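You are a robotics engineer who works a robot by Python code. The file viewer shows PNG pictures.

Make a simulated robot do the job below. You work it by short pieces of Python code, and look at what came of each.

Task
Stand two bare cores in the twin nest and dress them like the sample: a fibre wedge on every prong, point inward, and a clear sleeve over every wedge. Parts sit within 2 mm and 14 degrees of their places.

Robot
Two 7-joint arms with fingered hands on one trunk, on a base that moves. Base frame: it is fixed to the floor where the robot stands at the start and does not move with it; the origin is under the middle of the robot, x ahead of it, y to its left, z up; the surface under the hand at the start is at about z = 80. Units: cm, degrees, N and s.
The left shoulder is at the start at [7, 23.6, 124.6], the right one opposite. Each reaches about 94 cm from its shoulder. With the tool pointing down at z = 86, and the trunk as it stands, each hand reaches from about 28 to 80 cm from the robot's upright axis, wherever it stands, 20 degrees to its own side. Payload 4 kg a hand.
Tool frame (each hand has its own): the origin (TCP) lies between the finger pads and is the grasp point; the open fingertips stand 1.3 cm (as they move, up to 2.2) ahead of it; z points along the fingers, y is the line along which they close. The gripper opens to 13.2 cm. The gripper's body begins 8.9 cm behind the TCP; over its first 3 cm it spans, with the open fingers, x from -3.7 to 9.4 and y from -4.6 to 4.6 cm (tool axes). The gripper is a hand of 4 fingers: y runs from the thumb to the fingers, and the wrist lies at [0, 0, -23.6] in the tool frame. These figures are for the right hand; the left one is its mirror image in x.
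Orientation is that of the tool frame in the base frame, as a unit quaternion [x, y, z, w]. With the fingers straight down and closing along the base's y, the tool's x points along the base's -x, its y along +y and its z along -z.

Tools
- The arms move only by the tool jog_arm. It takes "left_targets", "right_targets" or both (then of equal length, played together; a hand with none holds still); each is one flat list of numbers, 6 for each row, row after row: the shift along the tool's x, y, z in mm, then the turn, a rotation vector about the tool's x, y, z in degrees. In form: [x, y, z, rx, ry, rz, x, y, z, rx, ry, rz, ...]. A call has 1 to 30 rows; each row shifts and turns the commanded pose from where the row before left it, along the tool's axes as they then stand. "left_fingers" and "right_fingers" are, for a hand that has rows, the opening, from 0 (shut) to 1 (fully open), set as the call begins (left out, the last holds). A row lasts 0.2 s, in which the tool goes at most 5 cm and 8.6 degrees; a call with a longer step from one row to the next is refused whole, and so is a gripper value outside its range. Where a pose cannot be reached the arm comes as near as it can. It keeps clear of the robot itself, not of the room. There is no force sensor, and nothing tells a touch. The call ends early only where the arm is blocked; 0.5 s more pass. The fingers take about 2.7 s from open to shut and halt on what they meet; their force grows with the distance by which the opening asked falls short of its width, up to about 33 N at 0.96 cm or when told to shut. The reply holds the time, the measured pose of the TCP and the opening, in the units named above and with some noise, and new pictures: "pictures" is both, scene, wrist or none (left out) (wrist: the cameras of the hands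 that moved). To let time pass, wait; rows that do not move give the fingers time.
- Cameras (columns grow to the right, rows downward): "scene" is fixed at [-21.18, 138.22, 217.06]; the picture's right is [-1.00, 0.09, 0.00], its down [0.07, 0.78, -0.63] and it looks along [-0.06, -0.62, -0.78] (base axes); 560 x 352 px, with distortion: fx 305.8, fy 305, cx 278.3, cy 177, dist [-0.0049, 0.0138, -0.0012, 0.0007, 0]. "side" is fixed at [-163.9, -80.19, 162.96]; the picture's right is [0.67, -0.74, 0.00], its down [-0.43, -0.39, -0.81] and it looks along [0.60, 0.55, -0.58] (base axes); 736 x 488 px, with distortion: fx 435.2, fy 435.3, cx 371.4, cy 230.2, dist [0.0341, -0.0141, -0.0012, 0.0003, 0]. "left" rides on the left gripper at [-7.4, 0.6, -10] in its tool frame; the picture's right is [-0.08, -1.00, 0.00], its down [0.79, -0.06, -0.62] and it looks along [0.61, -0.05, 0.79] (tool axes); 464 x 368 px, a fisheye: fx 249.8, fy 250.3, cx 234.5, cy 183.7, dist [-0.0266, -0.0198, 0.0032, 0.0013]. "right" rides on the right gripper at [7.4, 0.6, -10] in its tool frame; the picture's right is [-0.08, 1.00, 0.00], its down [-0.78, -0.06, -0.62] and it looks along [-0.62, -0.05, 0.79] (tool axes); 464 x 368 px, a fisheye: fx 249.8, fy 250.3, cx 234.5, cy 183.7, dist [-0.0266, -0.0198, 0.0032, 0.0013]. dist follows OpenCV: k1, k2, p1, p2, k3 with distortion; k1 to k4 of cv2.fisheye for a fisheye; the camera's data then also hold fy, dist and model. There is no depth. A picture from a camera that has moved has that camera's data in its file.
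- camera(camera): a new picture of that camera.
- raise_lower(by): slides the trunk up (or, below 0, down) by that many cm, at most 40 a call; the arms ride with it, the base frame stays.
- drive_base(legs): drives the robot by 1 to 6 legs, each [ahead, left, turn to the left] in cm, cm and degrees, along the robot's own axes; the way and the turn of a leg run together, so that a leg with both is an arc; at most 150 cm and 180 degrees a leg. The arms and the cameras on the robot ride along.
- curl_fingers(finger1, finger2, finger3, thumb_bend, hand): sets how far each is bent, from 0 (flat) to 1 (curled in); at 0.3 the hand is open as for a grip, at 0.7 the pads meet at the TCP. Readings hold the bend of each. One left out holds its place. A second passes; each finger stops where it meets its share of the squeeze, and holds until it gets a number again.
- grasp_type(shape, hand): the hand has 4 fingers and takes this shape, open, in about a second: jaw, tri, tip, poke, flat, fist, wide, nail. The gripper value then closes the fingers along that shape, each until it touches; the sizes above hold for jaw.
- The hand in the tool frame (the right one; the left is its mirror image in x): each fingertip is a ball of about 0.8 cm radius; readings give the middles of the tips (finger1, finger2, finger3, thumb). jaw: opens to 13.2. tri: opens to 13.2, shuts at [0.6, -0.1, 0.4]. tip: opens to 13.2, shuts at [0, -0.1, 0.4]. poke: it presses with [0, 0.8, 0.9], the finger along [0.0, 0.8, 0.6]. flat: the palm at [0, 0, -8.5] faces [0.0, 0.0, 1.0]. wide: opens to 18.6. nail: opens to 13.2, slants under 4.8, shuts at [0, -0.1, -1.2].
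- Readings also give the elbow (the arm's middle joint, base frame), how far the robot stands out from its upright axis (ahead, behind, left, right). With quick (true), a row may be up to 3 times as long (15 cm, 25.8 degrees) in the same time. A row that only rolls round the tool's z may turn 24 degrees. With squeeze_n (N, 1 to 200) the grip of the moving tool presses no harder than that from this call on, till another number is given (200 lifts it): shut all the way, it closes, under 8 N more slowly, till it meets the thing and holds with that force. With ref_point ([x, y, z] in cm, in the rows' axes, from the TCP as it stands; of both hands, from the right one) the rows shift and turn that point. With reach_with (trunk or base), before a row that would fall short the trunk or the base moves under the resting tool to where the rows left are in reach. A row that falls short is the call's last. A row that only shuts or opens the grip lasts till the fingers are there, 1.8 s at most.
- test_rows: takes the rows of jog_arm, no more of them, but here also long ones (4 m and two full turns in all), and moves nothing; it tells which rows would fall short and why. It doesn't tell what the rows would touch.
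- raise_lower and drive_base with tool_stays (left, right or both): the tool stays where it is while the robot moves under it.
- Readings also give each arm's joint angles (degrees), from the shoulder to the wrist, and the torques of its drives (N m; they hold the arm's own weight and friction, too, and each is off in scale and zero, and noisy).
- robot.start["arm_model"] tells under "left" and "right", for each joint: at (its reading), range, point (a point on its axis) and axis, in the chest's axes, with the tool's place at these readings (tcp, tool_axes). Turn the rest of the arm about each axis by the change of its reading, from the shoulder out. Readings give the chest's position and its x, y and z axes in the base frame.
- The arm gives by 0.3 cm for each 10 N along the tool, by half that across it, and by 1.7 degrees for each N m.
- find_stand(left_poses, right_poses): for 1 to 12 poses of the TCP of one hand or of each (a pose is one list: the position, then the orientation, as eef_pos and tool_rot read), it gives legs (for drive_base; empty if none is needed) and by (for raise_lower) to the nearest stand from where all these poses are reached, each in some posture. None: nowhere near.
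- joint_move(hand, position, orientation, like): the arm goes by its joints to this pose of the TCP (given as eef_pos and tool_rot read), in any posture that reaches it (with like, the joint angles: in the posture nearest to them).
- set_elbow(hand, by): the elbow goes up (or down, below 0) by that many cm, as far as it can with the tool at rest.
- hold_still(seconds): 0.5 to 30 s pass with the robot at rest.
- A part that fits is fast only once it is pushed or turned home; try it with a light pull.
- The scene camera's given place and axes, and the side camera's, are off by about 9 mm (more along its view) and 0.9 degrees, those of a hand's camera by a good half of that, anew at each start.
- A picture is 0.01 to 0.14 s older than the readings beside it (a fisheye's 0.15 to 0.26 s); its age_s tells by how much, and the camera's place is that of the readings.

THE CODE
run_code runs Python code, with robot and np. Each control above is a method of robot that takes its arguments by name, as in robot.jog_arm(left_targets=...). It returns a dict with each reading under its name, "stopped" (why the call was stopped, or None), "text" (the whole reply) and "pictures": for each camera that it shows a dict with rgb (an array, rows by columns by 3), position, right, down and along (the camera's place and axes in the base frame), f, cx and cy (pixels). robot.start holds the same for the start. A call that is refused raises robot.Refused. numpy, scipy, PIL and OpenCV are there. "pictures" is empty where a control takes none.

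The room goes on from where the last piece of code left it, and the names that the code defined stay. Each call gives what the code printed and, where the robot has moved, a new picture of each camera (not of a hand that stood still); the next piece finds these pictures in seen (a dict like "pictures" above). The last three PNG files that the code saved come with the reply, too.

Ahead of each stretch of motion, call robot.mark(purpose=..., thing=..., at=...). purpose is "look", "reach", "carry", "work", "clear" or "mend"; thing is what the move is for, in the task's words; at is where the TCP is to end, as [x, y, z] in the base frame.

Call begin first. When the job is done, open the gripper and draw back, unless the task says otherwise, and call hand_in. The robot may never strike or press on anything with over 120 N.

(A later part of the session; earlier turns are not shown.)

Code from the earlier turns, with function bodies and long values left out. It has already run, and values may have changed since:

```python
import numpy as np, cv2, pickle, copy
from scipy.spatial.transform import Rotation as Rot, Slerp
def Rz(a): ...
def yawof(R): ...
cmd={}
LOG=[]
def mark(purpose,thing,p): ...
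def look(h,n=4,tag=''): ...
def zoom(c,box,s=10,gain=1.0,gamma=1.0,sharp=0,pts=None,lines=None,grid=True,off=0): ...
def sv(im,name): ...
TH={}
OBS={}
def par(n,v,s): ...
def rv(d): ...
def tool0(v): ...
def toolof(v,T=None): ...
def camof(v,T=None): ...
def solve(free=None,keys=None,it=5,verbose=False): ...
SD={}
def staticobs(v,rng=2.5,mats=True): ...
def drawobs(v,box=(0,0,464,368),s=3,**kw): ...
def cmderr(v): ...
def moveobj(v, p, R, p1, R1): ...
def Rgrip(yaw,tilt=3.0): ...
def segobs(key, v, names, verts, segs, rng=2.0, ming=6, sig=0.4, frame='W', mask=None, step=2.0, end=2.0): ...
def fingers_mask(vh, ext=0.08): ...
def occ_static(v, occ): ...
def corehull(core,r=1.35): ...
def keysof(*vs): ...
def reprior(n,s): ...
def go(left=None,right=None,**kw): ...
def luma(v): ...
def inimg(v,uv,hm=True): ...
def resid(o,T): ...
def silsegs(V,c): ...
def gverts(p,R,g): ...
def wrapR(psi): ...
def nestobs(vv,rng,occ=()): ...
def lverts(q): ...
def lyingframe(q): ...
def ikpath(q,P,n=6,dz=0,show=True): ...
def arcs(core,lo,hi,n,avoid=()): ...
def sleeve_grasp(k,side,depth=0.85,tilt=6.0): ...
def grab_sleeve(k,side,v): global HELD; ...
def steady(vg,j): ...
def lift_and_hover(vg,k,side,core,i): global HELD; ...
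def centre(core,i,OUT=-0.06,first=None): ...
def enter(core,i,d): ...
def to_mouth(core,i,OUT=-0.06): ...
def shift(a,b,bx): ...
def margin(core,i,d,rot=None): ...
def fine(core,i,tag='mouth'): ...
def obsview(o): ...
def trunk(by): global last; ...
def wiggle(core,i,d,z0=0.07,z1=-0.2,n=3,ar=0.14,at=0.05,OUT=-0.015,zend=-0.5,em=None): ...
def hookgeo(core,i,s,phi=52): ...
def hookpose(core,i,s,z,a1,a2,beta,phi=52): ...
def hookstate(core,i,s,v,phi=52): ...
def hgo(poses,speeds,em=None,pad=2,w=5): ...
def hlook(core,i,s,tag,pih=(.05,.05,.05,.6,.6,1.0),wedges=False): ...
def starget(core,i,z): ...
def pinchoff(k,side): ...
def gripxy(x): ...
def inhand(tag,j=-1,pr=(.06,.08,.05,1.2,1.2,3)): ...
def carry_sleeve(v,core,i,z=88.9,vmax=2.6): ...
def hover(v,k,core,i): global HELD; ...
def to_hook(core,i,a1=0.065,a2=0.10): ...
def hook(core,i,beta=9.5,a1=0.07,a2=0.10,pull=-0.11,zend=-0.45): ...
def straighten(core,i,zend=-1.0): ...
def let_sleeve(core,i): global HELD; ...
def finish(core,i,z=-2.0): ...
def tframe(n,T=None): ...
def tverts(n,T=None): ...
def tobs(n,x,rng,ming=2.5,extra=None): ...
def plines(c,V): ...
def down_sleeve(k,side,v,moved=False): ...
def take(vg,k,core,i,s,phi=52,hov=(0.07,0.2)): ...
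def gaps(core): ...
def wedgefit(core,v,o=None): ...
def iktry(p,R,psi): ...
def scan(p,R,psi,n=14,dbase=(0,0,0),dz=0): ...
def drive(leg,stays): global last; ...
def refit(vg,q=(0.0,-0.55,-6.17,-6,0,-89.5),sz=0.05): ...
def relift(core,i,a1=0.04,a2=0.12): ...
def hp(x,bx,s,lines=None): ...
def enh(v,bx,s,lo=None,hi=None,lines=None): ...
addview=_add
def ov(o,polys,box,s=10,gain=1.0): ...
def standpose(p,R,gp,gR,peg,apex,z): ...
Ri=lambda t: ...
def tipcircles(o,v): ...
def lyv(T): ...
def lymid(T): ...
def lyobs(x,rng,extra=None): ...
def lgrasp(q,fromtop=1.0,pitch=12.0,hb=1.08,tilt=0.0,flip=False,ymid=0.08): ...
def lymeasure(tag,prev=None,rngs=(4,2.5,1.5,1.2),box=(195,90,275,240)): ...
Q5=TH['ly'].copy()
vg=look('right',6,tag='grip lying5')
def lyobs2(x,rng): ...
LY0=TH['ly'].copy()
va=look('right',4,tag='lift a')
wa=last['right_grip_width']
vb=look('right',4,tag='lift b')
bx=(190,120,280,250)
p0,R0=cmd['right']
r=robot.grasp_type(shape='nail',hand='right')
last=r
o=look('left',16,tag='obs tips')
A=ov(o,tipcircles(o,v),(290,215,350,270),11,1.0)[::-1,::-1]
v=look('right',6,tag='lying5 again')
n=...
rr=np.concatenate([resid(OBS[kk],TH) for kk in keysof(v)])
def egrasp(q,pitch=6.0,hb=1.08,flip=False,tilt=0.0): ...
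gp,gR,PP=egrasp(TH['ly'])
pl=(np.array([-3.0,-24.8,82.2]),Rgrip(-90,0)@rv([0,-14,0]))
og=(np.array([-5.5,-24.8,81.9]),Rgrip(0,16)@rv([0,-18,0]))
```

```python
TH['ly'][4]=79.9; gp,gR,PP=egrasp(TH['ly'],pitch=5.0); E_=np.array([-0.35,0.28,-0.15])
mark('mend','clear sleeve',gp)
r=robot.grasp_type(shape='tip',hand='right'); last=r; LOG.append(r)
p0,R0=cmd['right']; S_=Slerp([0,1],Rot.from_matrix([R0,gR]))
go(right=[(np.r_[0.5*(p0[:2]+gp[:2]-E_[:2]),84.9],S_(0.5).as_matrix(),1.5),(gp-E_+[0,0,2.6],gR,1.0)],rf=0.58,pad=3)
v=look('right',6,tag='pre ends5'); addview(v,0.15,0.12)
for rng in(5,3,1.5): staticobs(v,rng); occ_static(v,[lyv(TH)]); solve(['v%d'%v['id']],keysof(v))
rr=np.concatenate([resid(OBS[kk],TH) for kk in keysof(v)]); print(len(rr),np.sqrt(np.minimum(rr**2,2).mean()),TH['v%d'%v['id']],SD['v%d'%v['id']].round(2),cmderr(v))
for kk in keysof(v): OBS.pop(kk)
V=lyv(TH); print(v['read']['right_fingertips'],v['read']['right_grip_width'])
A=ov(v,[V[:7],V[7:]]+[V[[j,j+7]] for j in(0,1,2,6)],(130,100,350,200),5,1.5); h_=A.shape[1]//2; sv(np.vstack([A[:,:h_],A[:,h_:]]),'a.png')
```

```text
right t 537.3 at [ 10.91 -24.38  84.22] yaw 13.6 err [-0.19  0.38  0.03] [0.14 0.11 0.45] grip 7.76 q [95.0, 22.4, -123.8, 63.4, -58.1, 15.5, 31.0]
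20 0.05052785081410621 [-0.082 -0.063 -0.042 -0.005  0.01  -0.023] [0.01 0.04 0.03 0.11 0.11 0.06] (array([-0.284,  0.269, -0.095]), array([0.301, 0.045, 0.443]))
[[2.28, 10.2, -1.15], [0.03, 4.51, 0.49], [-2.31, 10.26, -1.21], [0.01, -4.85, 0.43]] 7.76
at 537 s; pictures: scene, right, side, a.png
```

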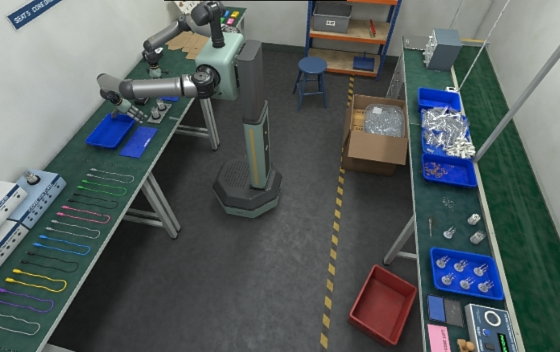

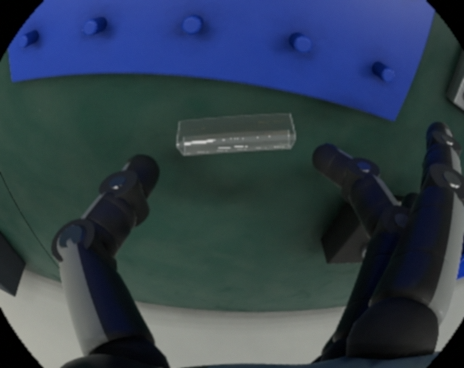

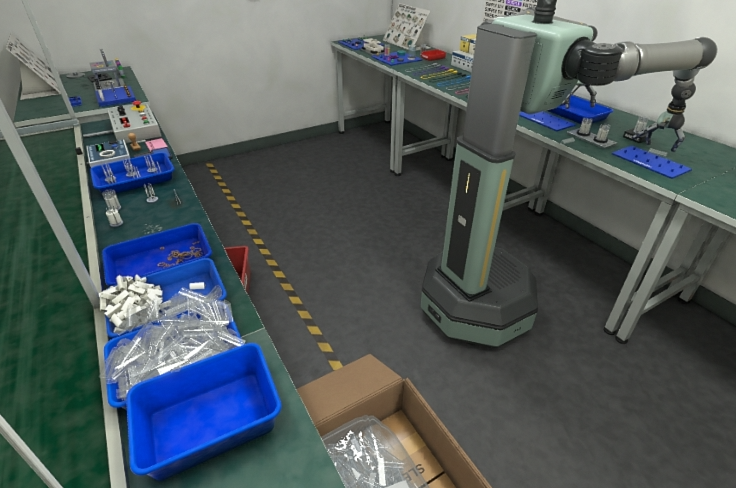

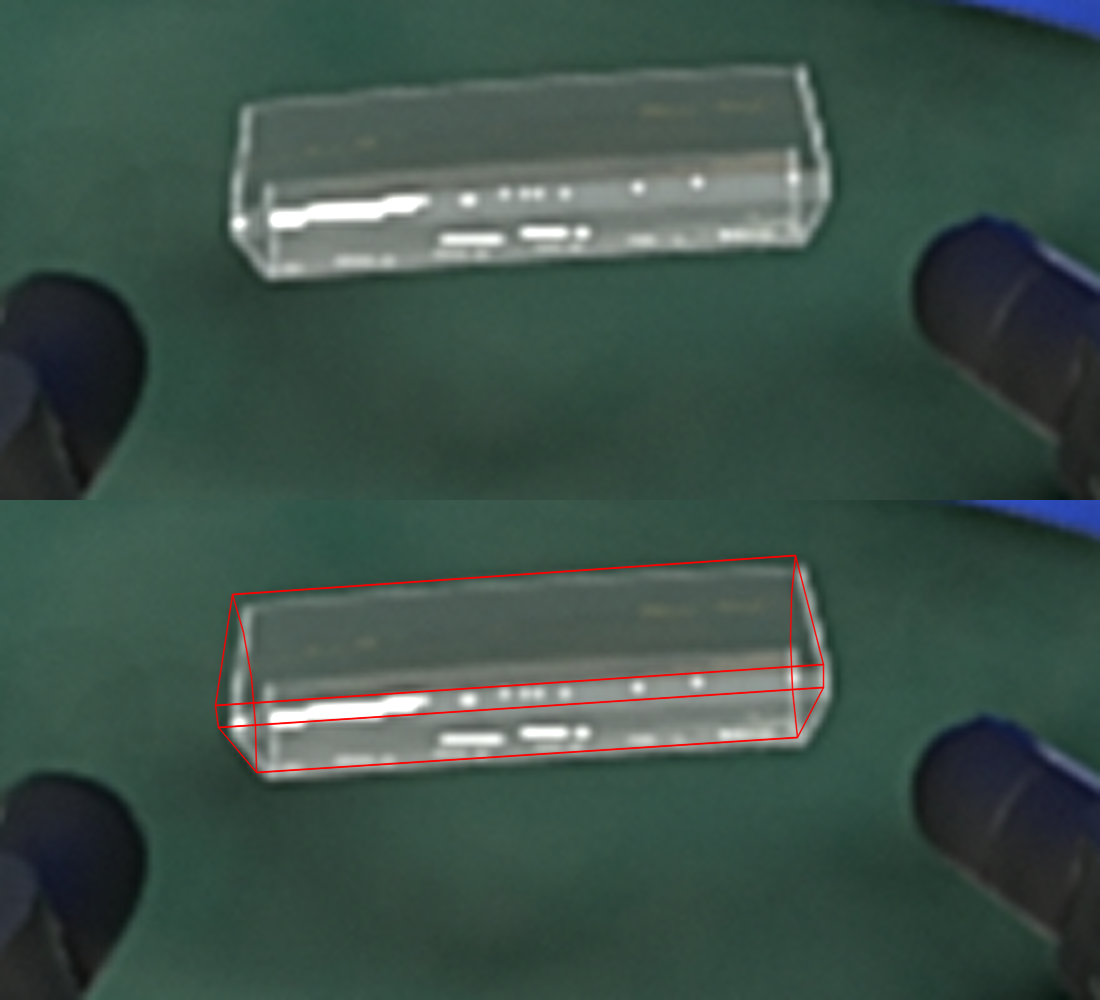

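```python
x0=TH['ly'].copy(); x0[0]+=0.1; x0[1]+=0.12; x0[3]=-19.3; x0[4]=79.93; par('ly',x0,[.3,.3,3,0.7,.04])
def lyobs3(x,rng):
    c=camof(x); V=lyv(TH); fm=fingers_mask(x,0.15); mk=lambda X,uv,c:(~inimg(x,uv,hm=True))|(X[:,2]<TH['ly'][4]+0.35)|fm(X,uv,c)
    return segobs('lys',x,['ly'],lyv,silsegs(V,c),rng,3,0.35,mask=mk,step=1.5)
for rng in(3,2,1.3): n=lyobs3(v,rng); solve(['ly'],keysof(v))
rr=np.concatenate([resid(OBS[kk],TH) for kk in keysof(v)]); print(n,TH['ly'],SD['ly'].round(3),np.sqrt(np.minimum(rr**2,2).mean()))
for kk in keysof(v): OBS.pop(kk)
gp,gR,PP=egrasp(TH['ly'],pitch=5.0,hb=1.12); e,er=cmderr(v); e=np.array([-0.3,0.32,-0.12]); gRc=rv(-0.7*er)@gR
go(right=[(gp-e+[0,0,1.0],gRc,0.9),(gp-e+[0,0,0.25],gRc,0.4),(gp-e,gRc,0.2)],ease=False,pad=2)
v=lymeasure('at ends5',box=(130,110,350,220)); pt,Rt=toolof(v); print('pinch centre in the tool frame',(PP-pt)@Rt,'tips',[(pt+Rt@t_).round(2) for t_ in np.array(v['read']['right_fingertips'])],last['right_joint torques'])
```

```text
102 [ 10.986 -24.35  -76.634 -18.311  79.862] [0.011 0.005 0.104 0.525 0.013] 0.2639313476237848
right t 538.7 at [ 10.91 -24.38  81.38] yaw 13.6 err [-0.23  0.27 -0.18] [0.35 0.14 0.57] grip 7.76 q [91.9, 21.2, -124.1, 60.6, -56.2, 14.9, 30.4]
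at ends5 124 rms 0.26 [-0.043 -0.145  0.106  0.008 -0.157 -0.023] [0.01 0.   0.01 0.09 0.08 0.07] cmderr [-0.238  0.288 -0.13 ] [0.498 0.046 0.507]
pinch centre in the tool frame [ 0.052 -0.007  0.446] tips [array([  6.21, -15.01,  82.43]), array([  9.86, -19.98,  80.96]), array([ 10.63, -13.88,  82.89]), array([ 12.07, -29.07,  80.98])] [33.97, 0.21, 5.87, -2.75, 0.22, 0.07, 0.06]
at 539 s; pictures: scene, right, side, a.png
```

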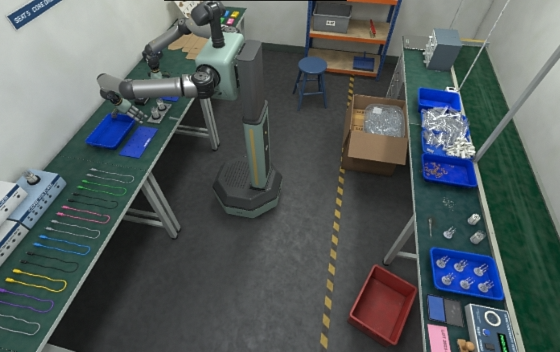

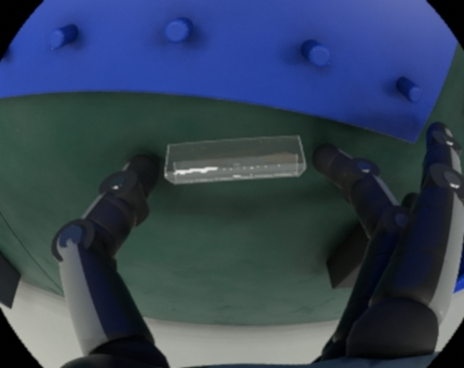

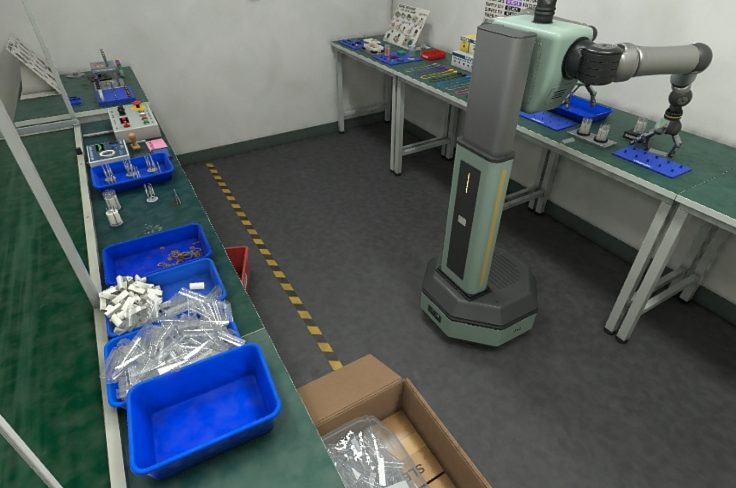

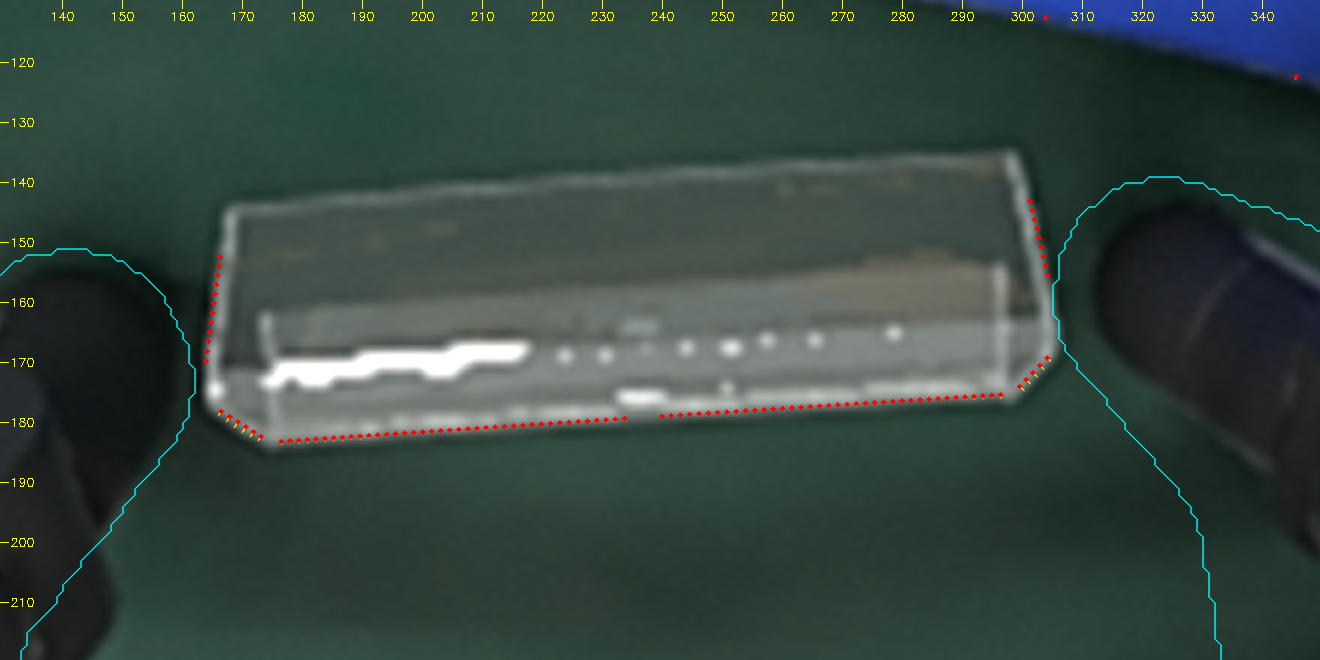

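```python
go(right=[cmd['right']],rf=0.0,squeeze_n=2,pad=3)
def stillview(tag,v,n=6):
    x=look('right',n,tag=tag); addview(x); po_,Ro_=toolof(v); p0_,R0_=tool0(x); par('v%d'%x['id'],np.r_[po_-p0_,Rot.from_matrix(Ro_@R0_.T).as_rotvec(degrees=True)],[.02]*3+[.04]*3); return x
vg=stillview('grip ends5',v); print(vg['read']['right_fingertips'],last['right_grip_width']); V=lyv(TH)
def ov2(x,polys,box,s,g):
    A=ov(x,polys,box,s,g); h_=A.shape[1]//2; return np.vstack([A[:,:h_],A[:,h_:]])
sv(ov2(vg,[V[:7],V[7:]]+[V[[j,j+7]] for j in(0,1,2,6)],(130,115,350,205),5,1.6),'g.png')
```

```text
right t 540.2 at [ 10.92 -24.37  81.41] yaw 13.6 err [-0.22  0.28 -0.15] [0.35 0.14 0.57] grip 6.14 q [92.0, 21.2, -124.1, 60.6, -56.2, 14.9, 30.4]
[[2.25, 9.83, -0.73], [0.02, 3.62, 0.51], [-2.28, 9.97, -0.91], [0.01, -4.26, 0.36]] 6.14
at 540 s; pictures: scene, right, side, g.png
```

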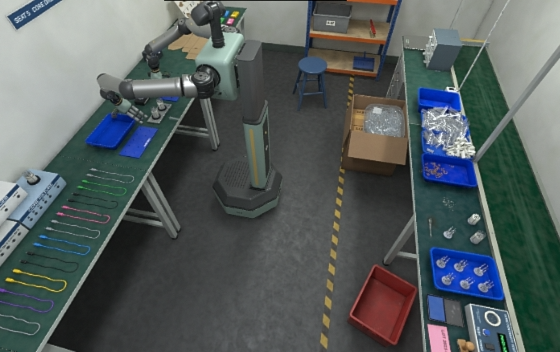

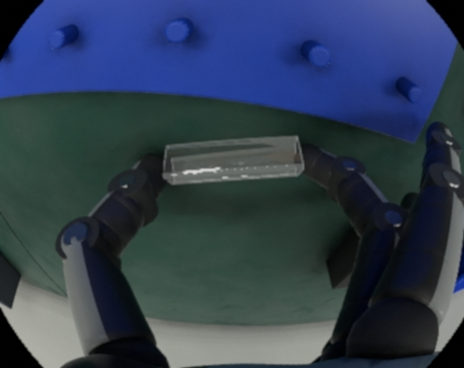

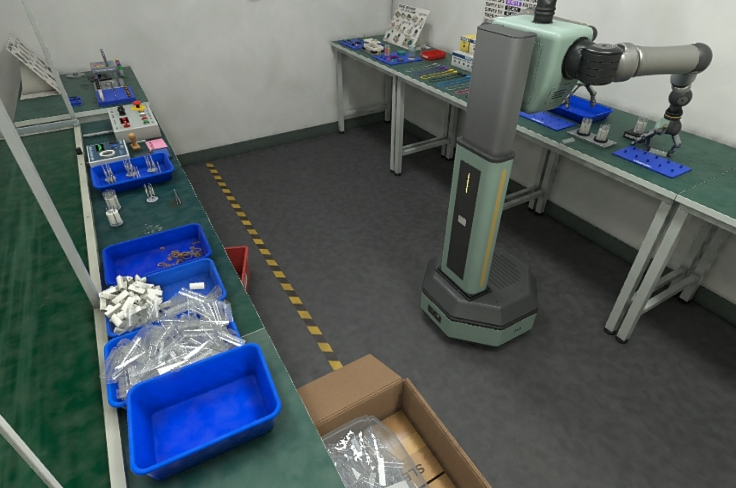

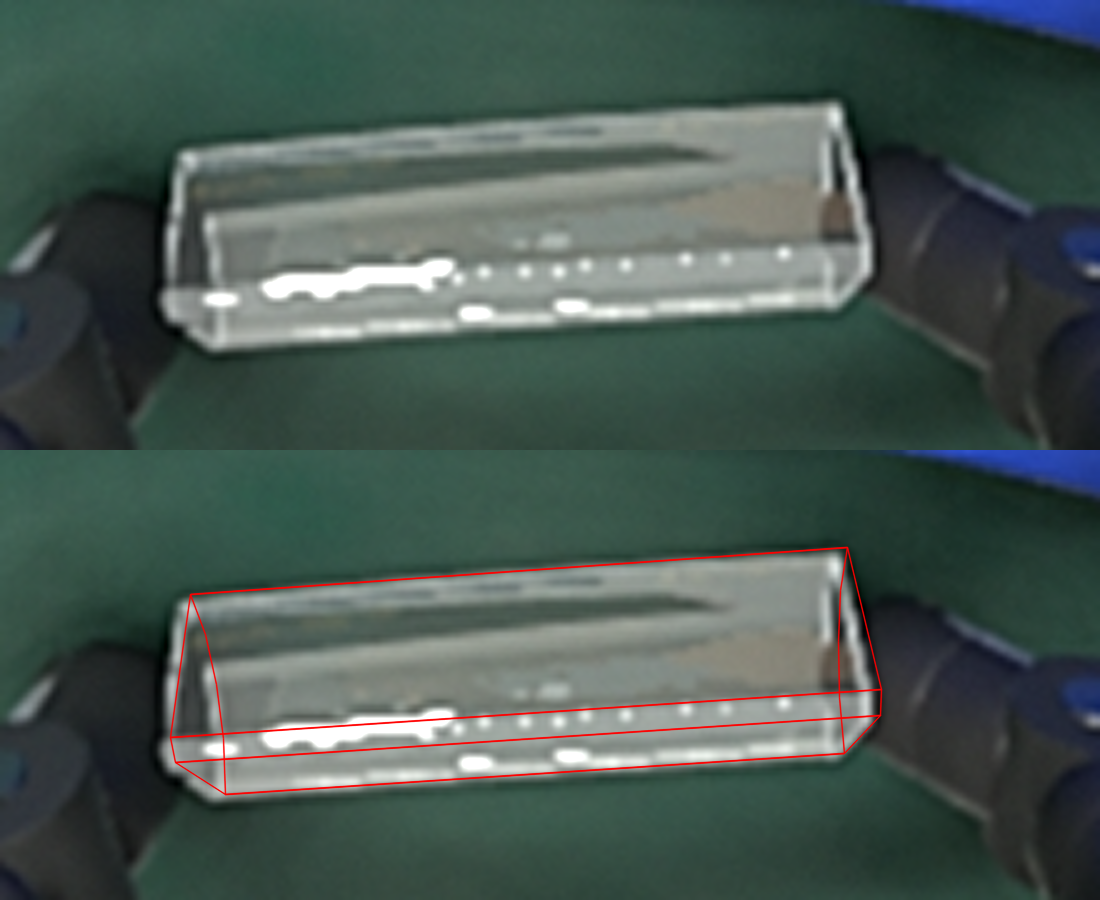

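```python
p0,R0=cmd['right']; mark('mend','clear sleeve',[-4.35,-24.8,82.3])
pr_,Rr_=lyingframe(TH['ly']); pt,Rt=toolof(vg); REL=((pr_+[0,0,0.08]-pt)@Rt,Rt.T@Rr_)
go(right=[(p0+[0,0,0.6],R0,0.4),(p0+[0,0,2.9],R0,0.9)],ease=False,pad=2)
def relframe(x,T=None):
    q=(T or TH)['rel']; pt,Rt=toolof(x,T); R=rv(q[3:])@REL[1]; c=REL[0]+REL[1][:,2]*3.355+q[:3]
    return pt+Rt@(c-R[:,2]*3.355),Rt@R
def relverts(x,T=None): return gverts(*relframe(x,T),TH['sg'])
def relfit(x,rngs=(3,2,1.3),pr=(.15,.15,.15,2,6,2),obs=None,extra=None,box=(130,115,350,205),s=5,ming=3,fresh=True):
    if fresh: par('rel',np.zeros(6),list(pr))
    else: reprior('rel',list(pr))
    fm=fingers_mask(x,0.15)
    for rng in rngs:
        for y in [x]+([obs] if obs else []):
            c=camof(y); V=relverts(x); mk=lambda X,uv,c:(~inimg(y,uv,hm=True))|fm(X,uv,c)|(extra(X,uv,c) if extra else False)
            n=segobs('rels',y,['rel'],lambda T:relverts(x,T),silsegs(V,c),rng,ming,0.35,mask=mk,step=1.5)
        ks=[k for k in keysof(*([x]+([obs] if obs else []))) if k[1]=='rels']; solve(['rel'],ks,it=4)
    rr=np.concatenate([resid(OBS[kk],TH) for kk in ks]); print('rel',TH['rel'].round(2),SD['rel'].round(2),len(rr),'rms %.2f'%np.sqrt(np.minimum(rr**2,2).mean()))
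    for kk in ks: OBS.pop(kk)
    V=relverts(x); A=ov(x,[V[:7],V[7:]]+[V[[j,j+7]] for j in(0,1,2,6)],box,s,1.5); h_=A.shape[1]//2
    sv(np.vstack([A[:,:h_],A[:,h_:]]) if box[2]-box[0]>box[3]-box[1] else A,'g.png')
v=look('right',6,tag='lifted ends5'); addview(v,0.15,0.12)
for rng in(4,2): staticobs(v,rng); solve(['v%d'%v['id']],keysof(v))
for kk in keysof(v): OBS.pop(kk)
relfit(v); p,R=relframe(v); print(last['right_grip_width'],cmderr(v),'apex dir',R[:,0].round(2),'axis',R[:,2].round(2))
```

```text
right t 542.0 at [ 10.88 -24.36  84.22] yaw 13.6 err [-0.26  0.29 -0.24] [0.35 0.14 0.57] grip 6.11 q [94.9, 22.6, -123.0, 63.5, -58.8, 15.0, 30.8]
rel [-0.06 -0.11  0.04  1.28  3.86  0.67] [0.01 0.01 0.02 0.42 0.28 0.29] 176 rms 0.27
6.11 (array([-0.247,  0.299, -0.205]), array([0.49 , 0.111, 0.501])) apex dir [-0.25 -0.03  0.97] axis [ 0.22 -0.98  0.02]
at 542 s; pictures: scene, right, side, g.png
```

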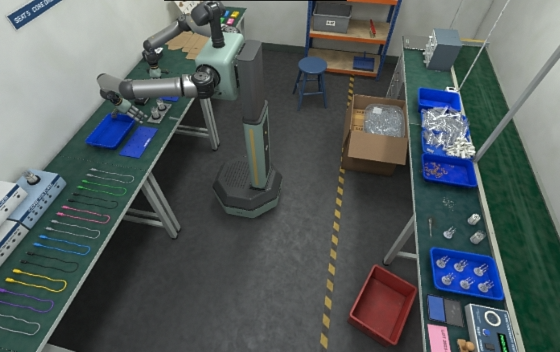

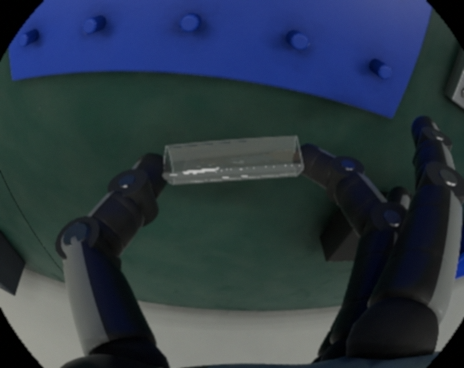

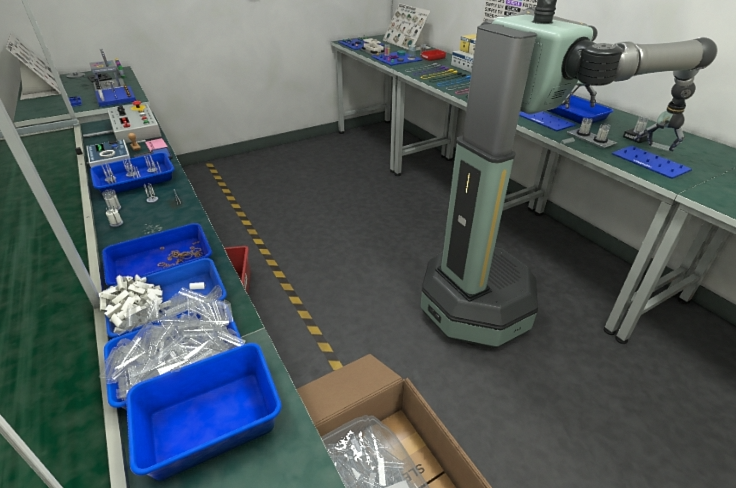

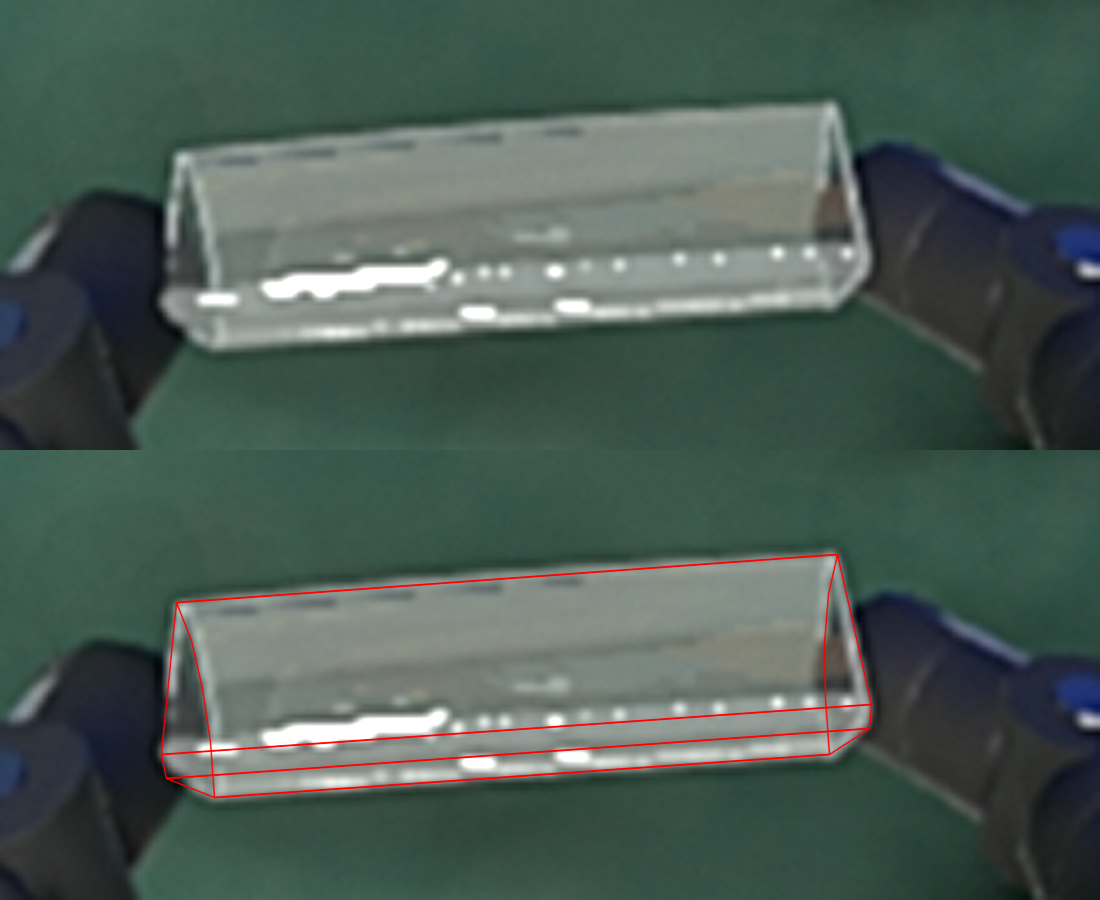

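```python
QM=np.array([-4.35,-24.8,180.,-19.3,80.69]); p,R=relframe(v); tp,tR=moveobj(v,p,R,*lyingframe(QM)); tp=tp+cmderr(v)[0]-np.array([-0.3,0.33,-0.12])
print(tp,yawof(tR),tR[:,2].round(2),[(tp+tR@t_).round(2) for t_ in np.array(v['read']['right_fingertips'])])
p0,R0=cmd['right']; S_=Slerp([0,1],Rot.from_matrix([R0,tR])); Ri=lambda t:S_(t).as_matrix()
WP=[(np.r_[0.8*p0[:2]+0.2*tp[:2],85.2],Ri(0.2),1.6),(np.r_[0.15*p0[:2]+0.85*tp[:2],85.2],Ri(0.9),1.8),(tp+[0,0,2.0],tR,1.0),(tp+[0,0,0.9],tR,0.6)]
r=go(right=WP,test=True); print(r['text'] if isinstance(r,dict) else r)
go(right=WP,pad=2,w=6.5)
v=look('right',6,tag='over mat5'); addview(v,0.15,0.12)
for rng in(5,3,1.5): staticobs(v,rng); occ_static(v,[relverts(v),corehull('nR',2.05),corehull('nL',2.05)]); solve(['v%d'%v['id']],keysof(v))
rr=np.concatenate([resid(OBS[kk],TH) for kk in keysof(v)]); print(len(rr),np.sqrt(np.minimum(rr**2,2).mean()),TH['v%d'%v['id']],SD['v%d'%v['id']].round(2),cmderr(v))
for kk in keysof(v): OBS.pop(kk)
relfit(v,fresh=False,pr=(.05,.05,.05,1,3,1)); p,R=relframe(v); print(last['right_grip_width'],'off',(p+3.355*R[:,2]-(lambda a:a[0]+3.355*a[1][:,2])(lyingframe(QM))).round(2),'apex dir',R[:,0].round(2),'axis',R[:,2].round(2))
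```

```text
[ -3.952 -24.922  82.32 ] -89.49837947471227 [ 0.02 -0.17 -0.98] [array([  5.57, -22.42,  82.85]), array([ -0.32, -24.96,  81.88]), array([  5.54, -27.04,  83.4 ]), array([ -8.2 , -25.01,  81.89])]
every row is in reach
right fingertips at the last pose, as now bent (base frame): [[41.5, -52.7, 83.6], [35.2, -53.3, 82.7], [40.2, -57.0, 84.2], [27.7, -51.1, 82.7]]
right t 546.9 at [ -4.15 -24.59  83.12] yaw -89.0 err [-0.2   0.34 -0.1 ] [0.26 0.18 0.48] grip 6.07 q [95.3, 31.9, -118.1, 97.5, -72.6, -3.9, 153.5]
21 0.19181676645823956 [-0.019 -0.085 -0.137 -0.049  0.029  0.021] [0.01 0.09 0.03 0.1  0.11 0.07] (array([-0.337,  0.23 , -0.172]), array([0.134, 0.266, 0.446]))
rel [-0.05 -0.14  0.01 -0.76  2.88 -0.69] [0.01 0.01 0.02 0.38 0.29 0.26] 174 rms 0.31
6.07 off [-0.08 -0.08  0.88] apex dir [-0.03  0.34  0.94] axis [-1.   -0.03 -0.02]
at 547 s; pictures: scene, right, side, g.png
```

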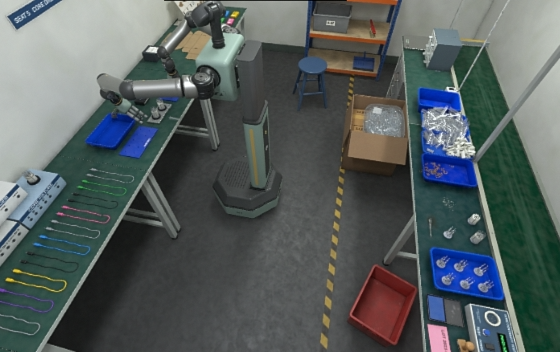

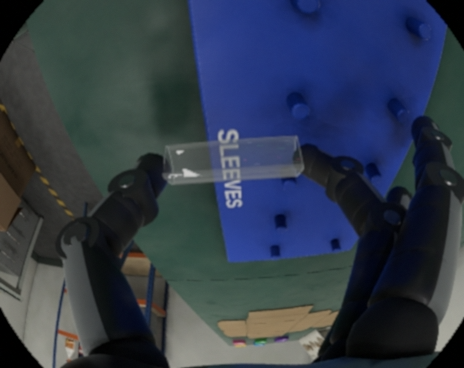

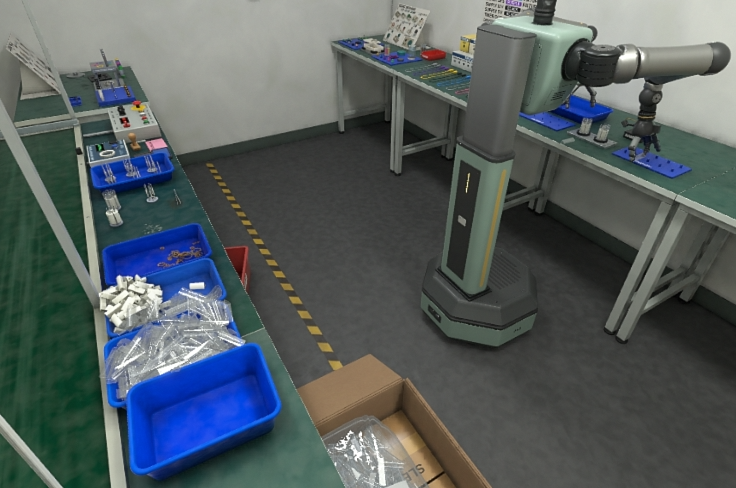

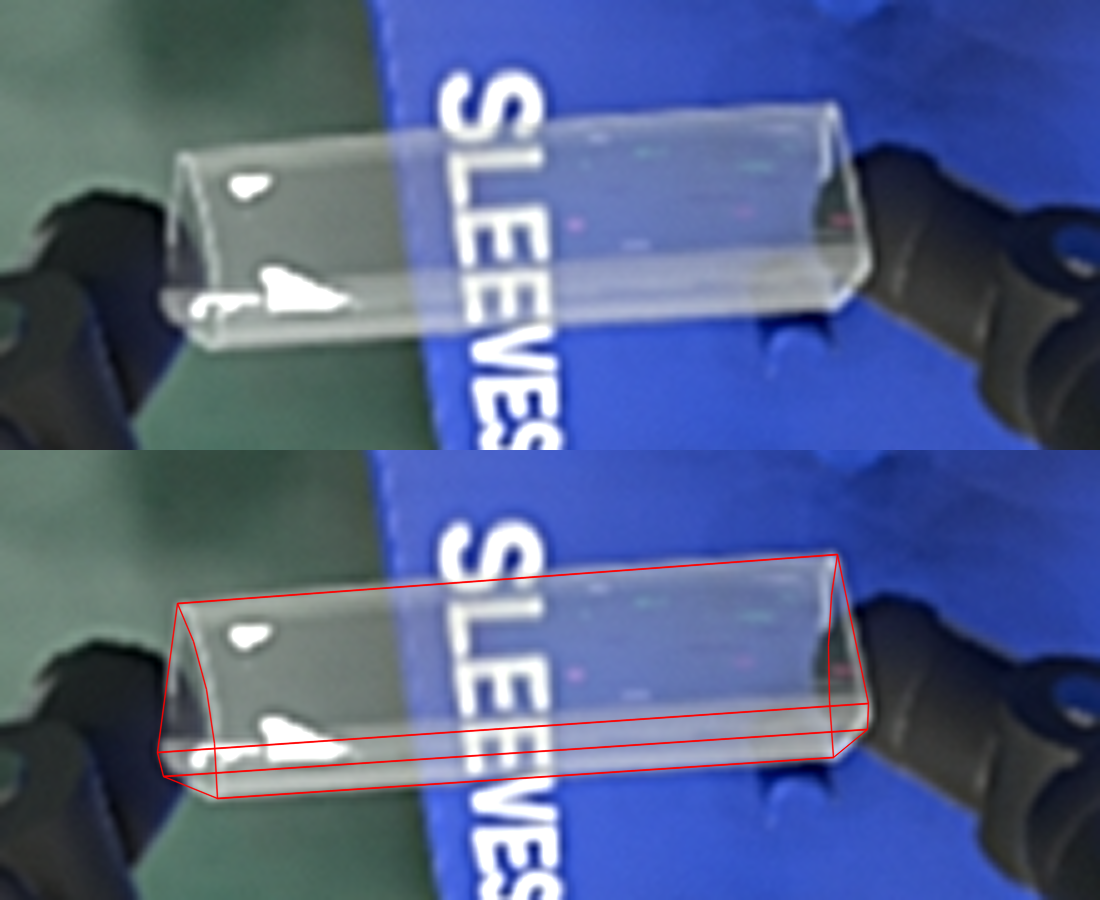

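```python
p0,R0=cmd['right']
go(right=[(p0+[0.05,0.04,-0.55],R0,0.4),(p0+[0.06,0.05,-0.80],R0,0.2)],ease=False,pad=2)
go(right=[cmd['right']],rf=0.57)
def ograsp(q,fromtop=0.9,pitch=15.0,ymid=-0.08):
    p,R=lyingframe(q); V=lverts(q); ax=R[:,2]; sd=Rz(q[2])[:,1]; Vc=V[7:]; s=lambda X:(X-p)@sd
    iC=max((2,6),key=lambda i:Vc[i][2]); iB=8-iC; iA=min((0,1),key=lambda i:np.linalg.norm(Vc[i]-Vc[iB]))
    t=Vc[iA]-Vc[iB]; t/=np.linalg.norm(t); n=np.cross(t,ax); n*=np.sign(n@(Vc[iB]-Vc[iC])); w=n@(Vc[iB]-Vc[iC])
    P=Vc[iC]+n*w/2-ax*fromtop; gR=np.c_[ax,n,np.cross(ax,n)]; assert gR[2,2]<-0.8
    gR=gR@rv([0,-pitch,0]); print('   width %.2f tilt %.1f corner %.2f above the rest'%(w,np.degrees(np.arcsin(n[2])),Vc[iC][2]-q[4])); return P-gR@np.array([0.02,ymid,0.42]),gR,P
gp,gR,PP=ograsp(QM); E_=np.array([-0.25,0.28,-0.15]); print(gp,yawof(gR),gR[:,2],[(gp+gR@t_).round(2) for t_ in np.array([[2.3,10,-0.8],[-2.3,10,-0.8],[0,2.1,.46],[0,-2.2,.4],[9.4,-4.6,-8.9]])])
p0,R0=cmd['right']; S_=Slerp([0,1],Rot.from_matrix([R0,gR])); Ri=lambda t:S_(t).as_matrix(); hv=gp-E_-2.9*gR[:,2]
mark('mend','clear sleeve',gp)
go(right=[(p0+[0,0,0.7],R0,0.6),(p0+[0,0,2.4],R0,1.0)],ease=False)
go(right=[(np.r_[0.6*p0[:2]+0.4*hv[:2],85.3],Ri(0.4),1.2),(hv,gR,1.0)],rf=0.2,pad=3)
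v=look('right',6,tag='pre over5'); addview(v,0.15,0.12)
for rng in(5,3,1.5): staticobs(v,rng); occ_static(v,[lverts(QM),corehull('nR',2.05),corehull('nL',2.05)]); solve(['v%d'%v['id']],keysof(v))
rr=np.concatenate([resid(OBS[kk],TH) for kk in keysof(v)]); print(len(rr),np.sqrt(np.minimum(rr**2,2).mean()),TH['v%d'%v['id']],SD['v%d'%v['id']].round(2),cmderr(v))
for kk in keysof(v): OBS.pop(kk)
V=lverts(QM); sv(ov(v,[V[:7],V[7:]]+[V[[j,j+7]] for j in(0,1,2,6)],(190,85,280,225),6,1.4),'a.png')
```

```text
right t 548.5 at [ -4.02 -24.6   82.25] yaw -89.1 err [-0.13  0.27 -0.17] [0.17 0.24 0.41] grip 6.07 q [94.4, 31.4, -118.3, 96.4, -71.9, -4.4, 153.1]
right t 550.0 at [ -4.01 -24.62  82.24] yaw -89.1 err [-0.12  0.26 -0.18] [0.33 0.27 0.41] grip 7.63 q [94.4, 31.4, -118.3, 96.4, -71.9, -4.4, 153.0]
   width 1.86 tilt 15.8 corner 0.75 above the rest
[ -6.894 -25.171  82.111] -7.016709298534876e-15 [ 0.259  0.264 -0.929] [array([ -9.32, -15.6 ,  85.01]), array([ -4.88, -15.92,  86.16]), array([ -6.78, -23.03,  82.26]), array([ -6.79, -27.18,  81.14]), array([-18.28, -31.28,  86.79])]
right t 551.1 at [ -4.04 -24.37  84.72] yaw -89.1 err [-0.14  0.5  -0.1 ] [0.33 0.27 0.41] grip 7.6 q [96.6, 32.2, -116.9, 98.2, -74.4, -2.9, 153.8]
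right t 554.4 at [ -7.67 -25.74  84.8 ] yaw 0.2 err [-0.28  0.47 -0.16] [0.24 0.18 0.21] grip 2.6 q [98.3, 63.1, -122.8, 118.8, -43.6, -10.2, 50.3]
38 0.18366959288227758 [-0.014  0.077  0.03  -0.054 -0.024  0.031] [0.05 0.03 0.02 0.06 0.09 0.09] (array([-0.23 ,  0.306, -0.149]), array([0.187, 0.07 , 0.384]))
at 554 s; pictures: scene, right, side, a.png
```

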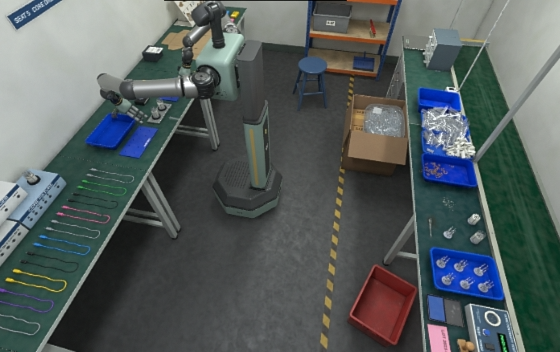

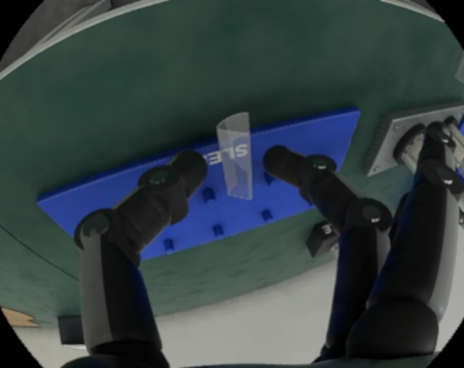

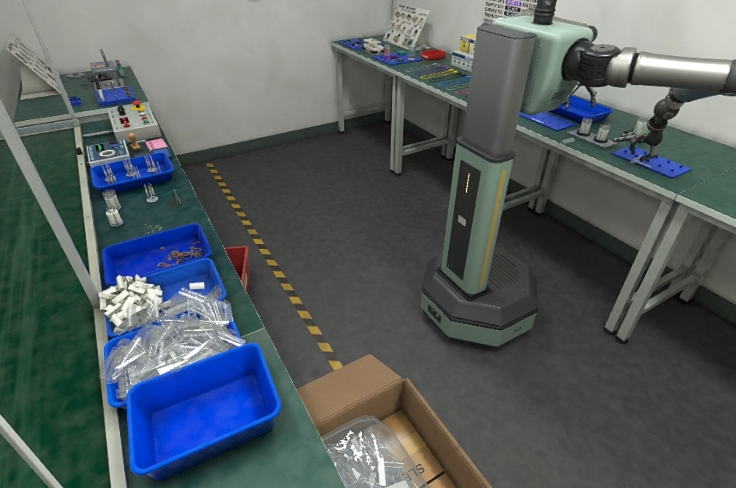

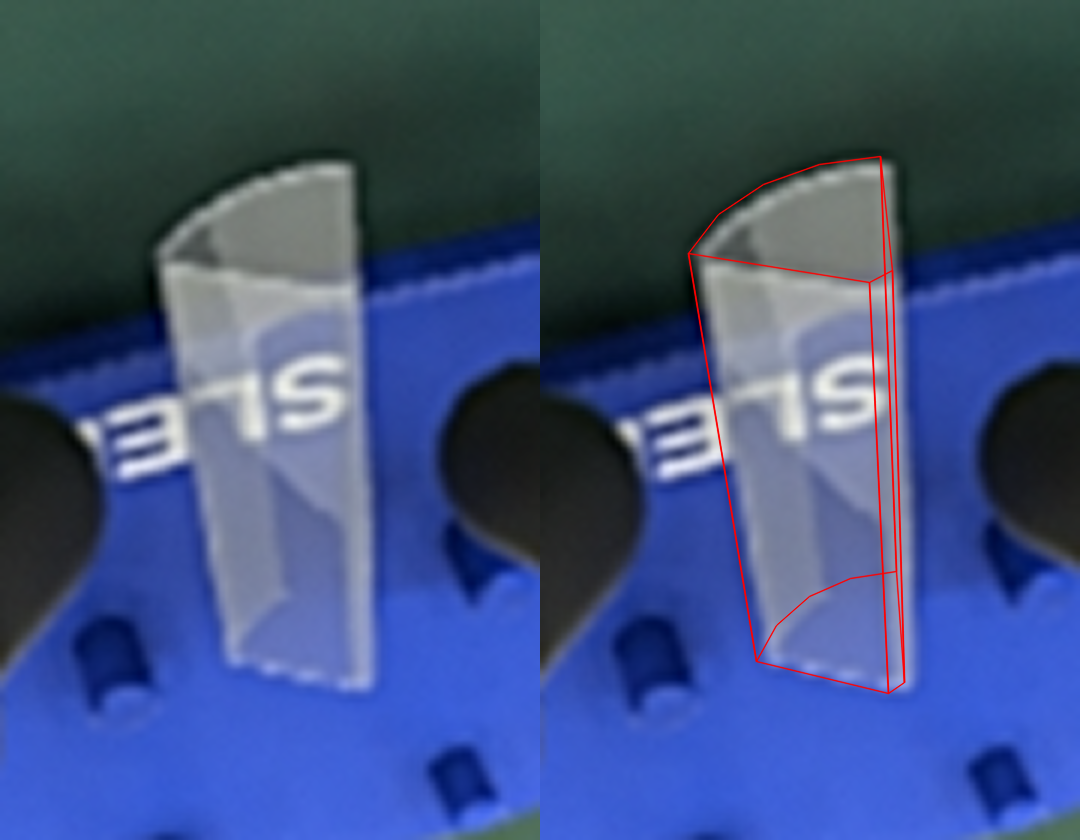

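```python
def lyobs3(x,rng,edge=-5.7):
    c=camof(x); V=lyv(TH); fm=fingers_mask(x,0.15); mk=lambda X,uv,c:(~inimg(x,uv,hm=True))|((X[:,2]<TH['ly'][4]+0.3)&(X[:,0]>edge-0.3))|fm(X,uv,c)
    return segobs('lys',x,['ly'],lyv,silsegs(V,c),rng,3,0.35,mask=mk,step=1.5)
x0=QM.copy(); x0[1]+=0.08; par('ly',x0,[.3,.3,3,2.0,.05])
for rng in(3,2,1.3): n=lyobs3(v,rng); solve(['ly'],keysof(v))
rr=np.concatenate([resid(OBS[kk],TH) for kk in keysof(v)]); print(n,TH['ly'],SD['ly'].round(3),np.sqrt(np.minimum(rr**2,2).mean()))
for kk in keysof(v): OBS.pop(kk)
def lymeasure(tag,rngs=(4,2.5,1.5,1.2),box=(190,110,280,250),edge=-5.7):
    x=look('right',6,tag=tag); addview(x,0.15,0.12); vn='v%d'%x['id']
    for rng in rngs:
        staticobs(x,min(rng,3)); occ_static(x,[lyv(TH),corehull('nR',2.05),corehull('nL',2.05)]); lyobs3(x,rng,edge); solve([vn],keysof(x))
    rr=np.concatenate([resid(OBS[kk],TH) for kk in keysof(x)]); print(tag,len(rr),'rms %.2f'%np.sqrt(np.minimum(rr**2,2).mean()),TH[vn],SD[vn].round(2),'cmderr',*cmderr(x))
    sv(drawobs(x,box,6,gain=1.3,sharp=1),'a.png')
    for kk in keysof(x): OBS.pop(kk)
    return x
gp,gR,PP=ograsp(TH['ly']); e,er=cmderr(v); gRc=rv(-0.7*er)@gR; zt=gR[:,2]
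go(right=[(gp-e-1.1*zt,gRc,0.9),(gp-e-0.25*zt,gRc,0.4),(gp-e,gRc,0.2)],ease=False,pad=2)
v=lymeasure('at over5'); pt,Rt=toolof(v); print('pinch centre in the tool frame',(PP-pt)@Rt,'tips',[(pt+Rt@t_).round(2) for t_ in np.array(v['read']['right_fingertips'])],v['read']['right_fingertips'])
```

```text
125 [ -4.228 -24.677 180.712 -18.061  80.675] [0.019 0.005 0.078 0.383 0.019] 0.24912943587354447
   width 1.86 tilt 17.1 corner 0.72 above the rest
right t 556.1 at [ -6.83 -25.19  82.26] yaw 0.6 err [-0.29  0.2   0.02] [0.36 0.21 0.25] grip 2.59 q [93.9, 60.9, -122.9, 115.0, -38.9, -10.1, 47.8]
at over5 159 rms 0.25 [-0.183 -0.109  0.031 -0.018  0.065 -0.114] [0.01 0.   0.01 0.04 0.07 0.05] cmderr [-0.369  0.243 -0.029] [0.429 0.133 0.137]
pinch centre in the tool frame [-0.081 -0.059  0.584] tips [array([ -9.53, -15.6 ,  85.77]), array([ -6.85, -23.06,  82.35]), array([ -5.04, -15.94,  86.83]), array([ -6.77, -27.26,  81.21])] [[2.31, 10.21, -1.17], [0.05, 2.04, 0.49], [-2.32, 10.16, -1.1], [-0.03, -2.31, 0.34]]
at 556 s; pictures: scene, right, side, a.png
```

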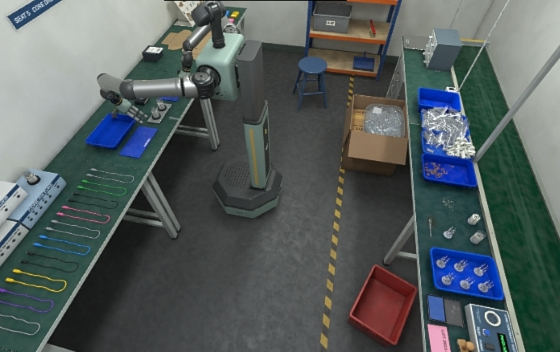

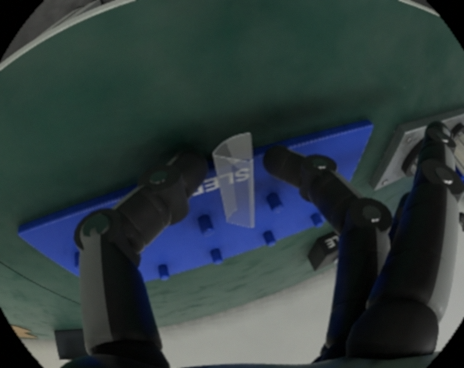

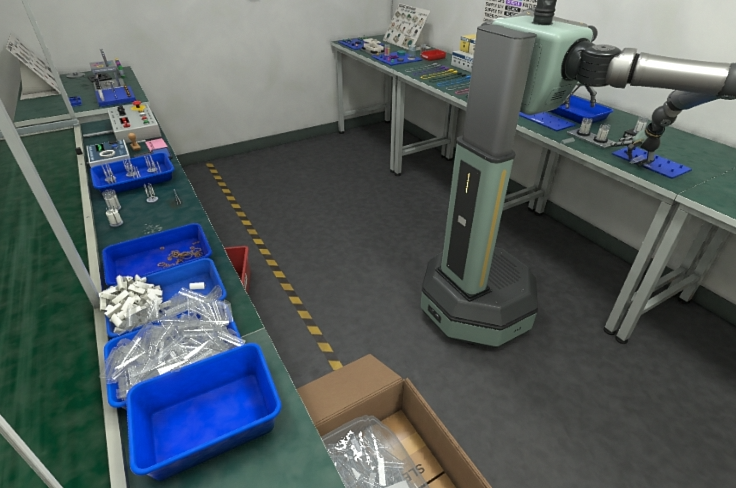

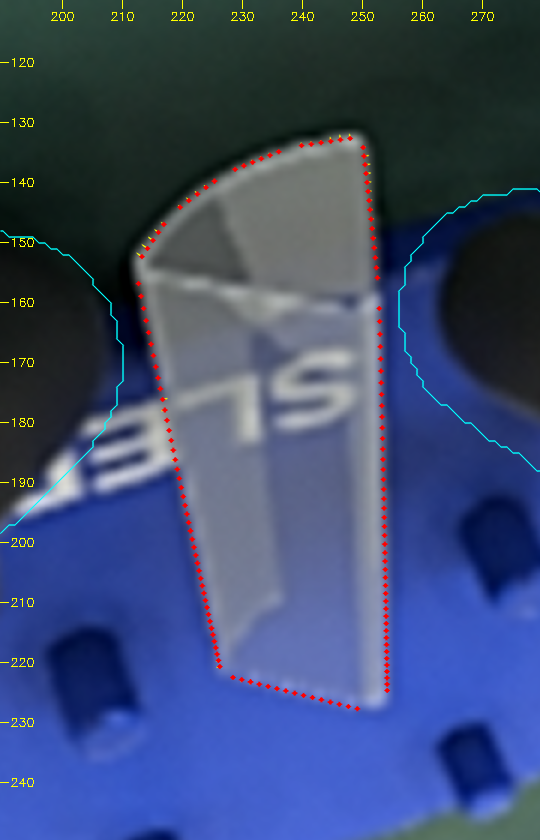

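```python
def ocentre(v,edge=-5.7,tol=0.07):
    for it in range(4):
        pt,Rt=toolof(v); dl=(PP-pt)@Rt-[0.02,-0.08,0.42]; ax=Rt.T@Rz(TH['ly'][2])[:,0]; pe=np.cross(ax,[0,1,0.]); pe*=np.sign(pe[2])
        print('   off: square to the corner %.3f, along the pinch %.3f, along the sleeve %.3f'%(dl@pe,dl[1],dl@ax))
        if abs(dl@pe)<tol and abs(dl[1])<0.15 and abs(dl@ax)<0.25: return v
        if it==3: raise RuntimeError('not centred')
        p0,R0=cmd['right']; go(right=[(p0+Rt@(dl-0.3*(dl@ax)*ax),R0,0.3)],ease=False,pad=2); v=lymeasure('at over',edge=edge)
v=ocentre(v)
go(right=[cmd['right']],rf=0.0,squeeze_n=2,pad=3)
vg=stillview('grip over5',v); print(vg['read']['right_fingertips'],last['right_grip_width'])
pr_,Rr_=lyingframe(TH['ly']); pt,Rt=toolof(vg); REL=((pr_-pt)@Rt,Rt.T@Rr_)
relfit(vg,box=(190,110,280,250),s=6,pr=(.1,.15,.1,2,2,2))
```

```text
off: square to the corner 0.133, along the pinch 0.021, along the sleeve -0.140
right t 556.8 at [ -6.72 -25.11  82.18] yaw 0.6 err [-0.28  0.23  0.06] [0.25 0.19 0.24] grip 2.6 q [93.9, 60.7, -122.8, 114.8, -39.0, -10.1, 47.9]
at over 159 rms 0.25 [-0.156 -0.095 -0.066 -0.078  0.103 -0.133] [0.01 0.   0.01 0.04 0.07 0.05] cmderr [-0.402  0.189  0.06 ] [0.354 0.141 0.143]
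   off: square to the corner 0.100, along the pinch 0.026, along the sleeve -0.076
right t 557.7 at [ -6.65 -25.11  82.18] yaw 0.6 err [-0.26  0.18  0.15] [0.01 0.27 0.22] grip 2.48 q [93.8, 60.2, -122.7, 114.5, -39.4, -10.1, 48.2]
at over 160 rms 0.24 [-0.148  0.025  0.058  0.205  0.031 -0.147] [0.01 0.   0.01 0.04 0.07 0.05] cmderr [-0.316  0.176  0.119] [0.216 0.246 0.138]
   off: square to the corner 0.061, along the pinch -0.003, along the sleeve 0.062
right t 559.4 at [ -6.71 -25.05  82.12] yaw 0.8 err [-0.32  0.23  0.09] [0.24 0.17 0.35] grip 1.7 q [93.6, 60.3, -122.8, 114.4, -38.9, -10.1, 47.9]
[[2.31, 9.89, -0.89], [-0.07, 1.61, 0.44], [-2.27, 9.55, -0.7], [-0.04, -1.74, 0.24]] 1.7
rel [-0.02  0.11 -0.12  0.35 -1.46  0.26] [0.02 0.   0.03 0.37 0.24 0.08] 110 rms 0.26
at 559 s; pictures: scene, right, side, a.png, g.png
```

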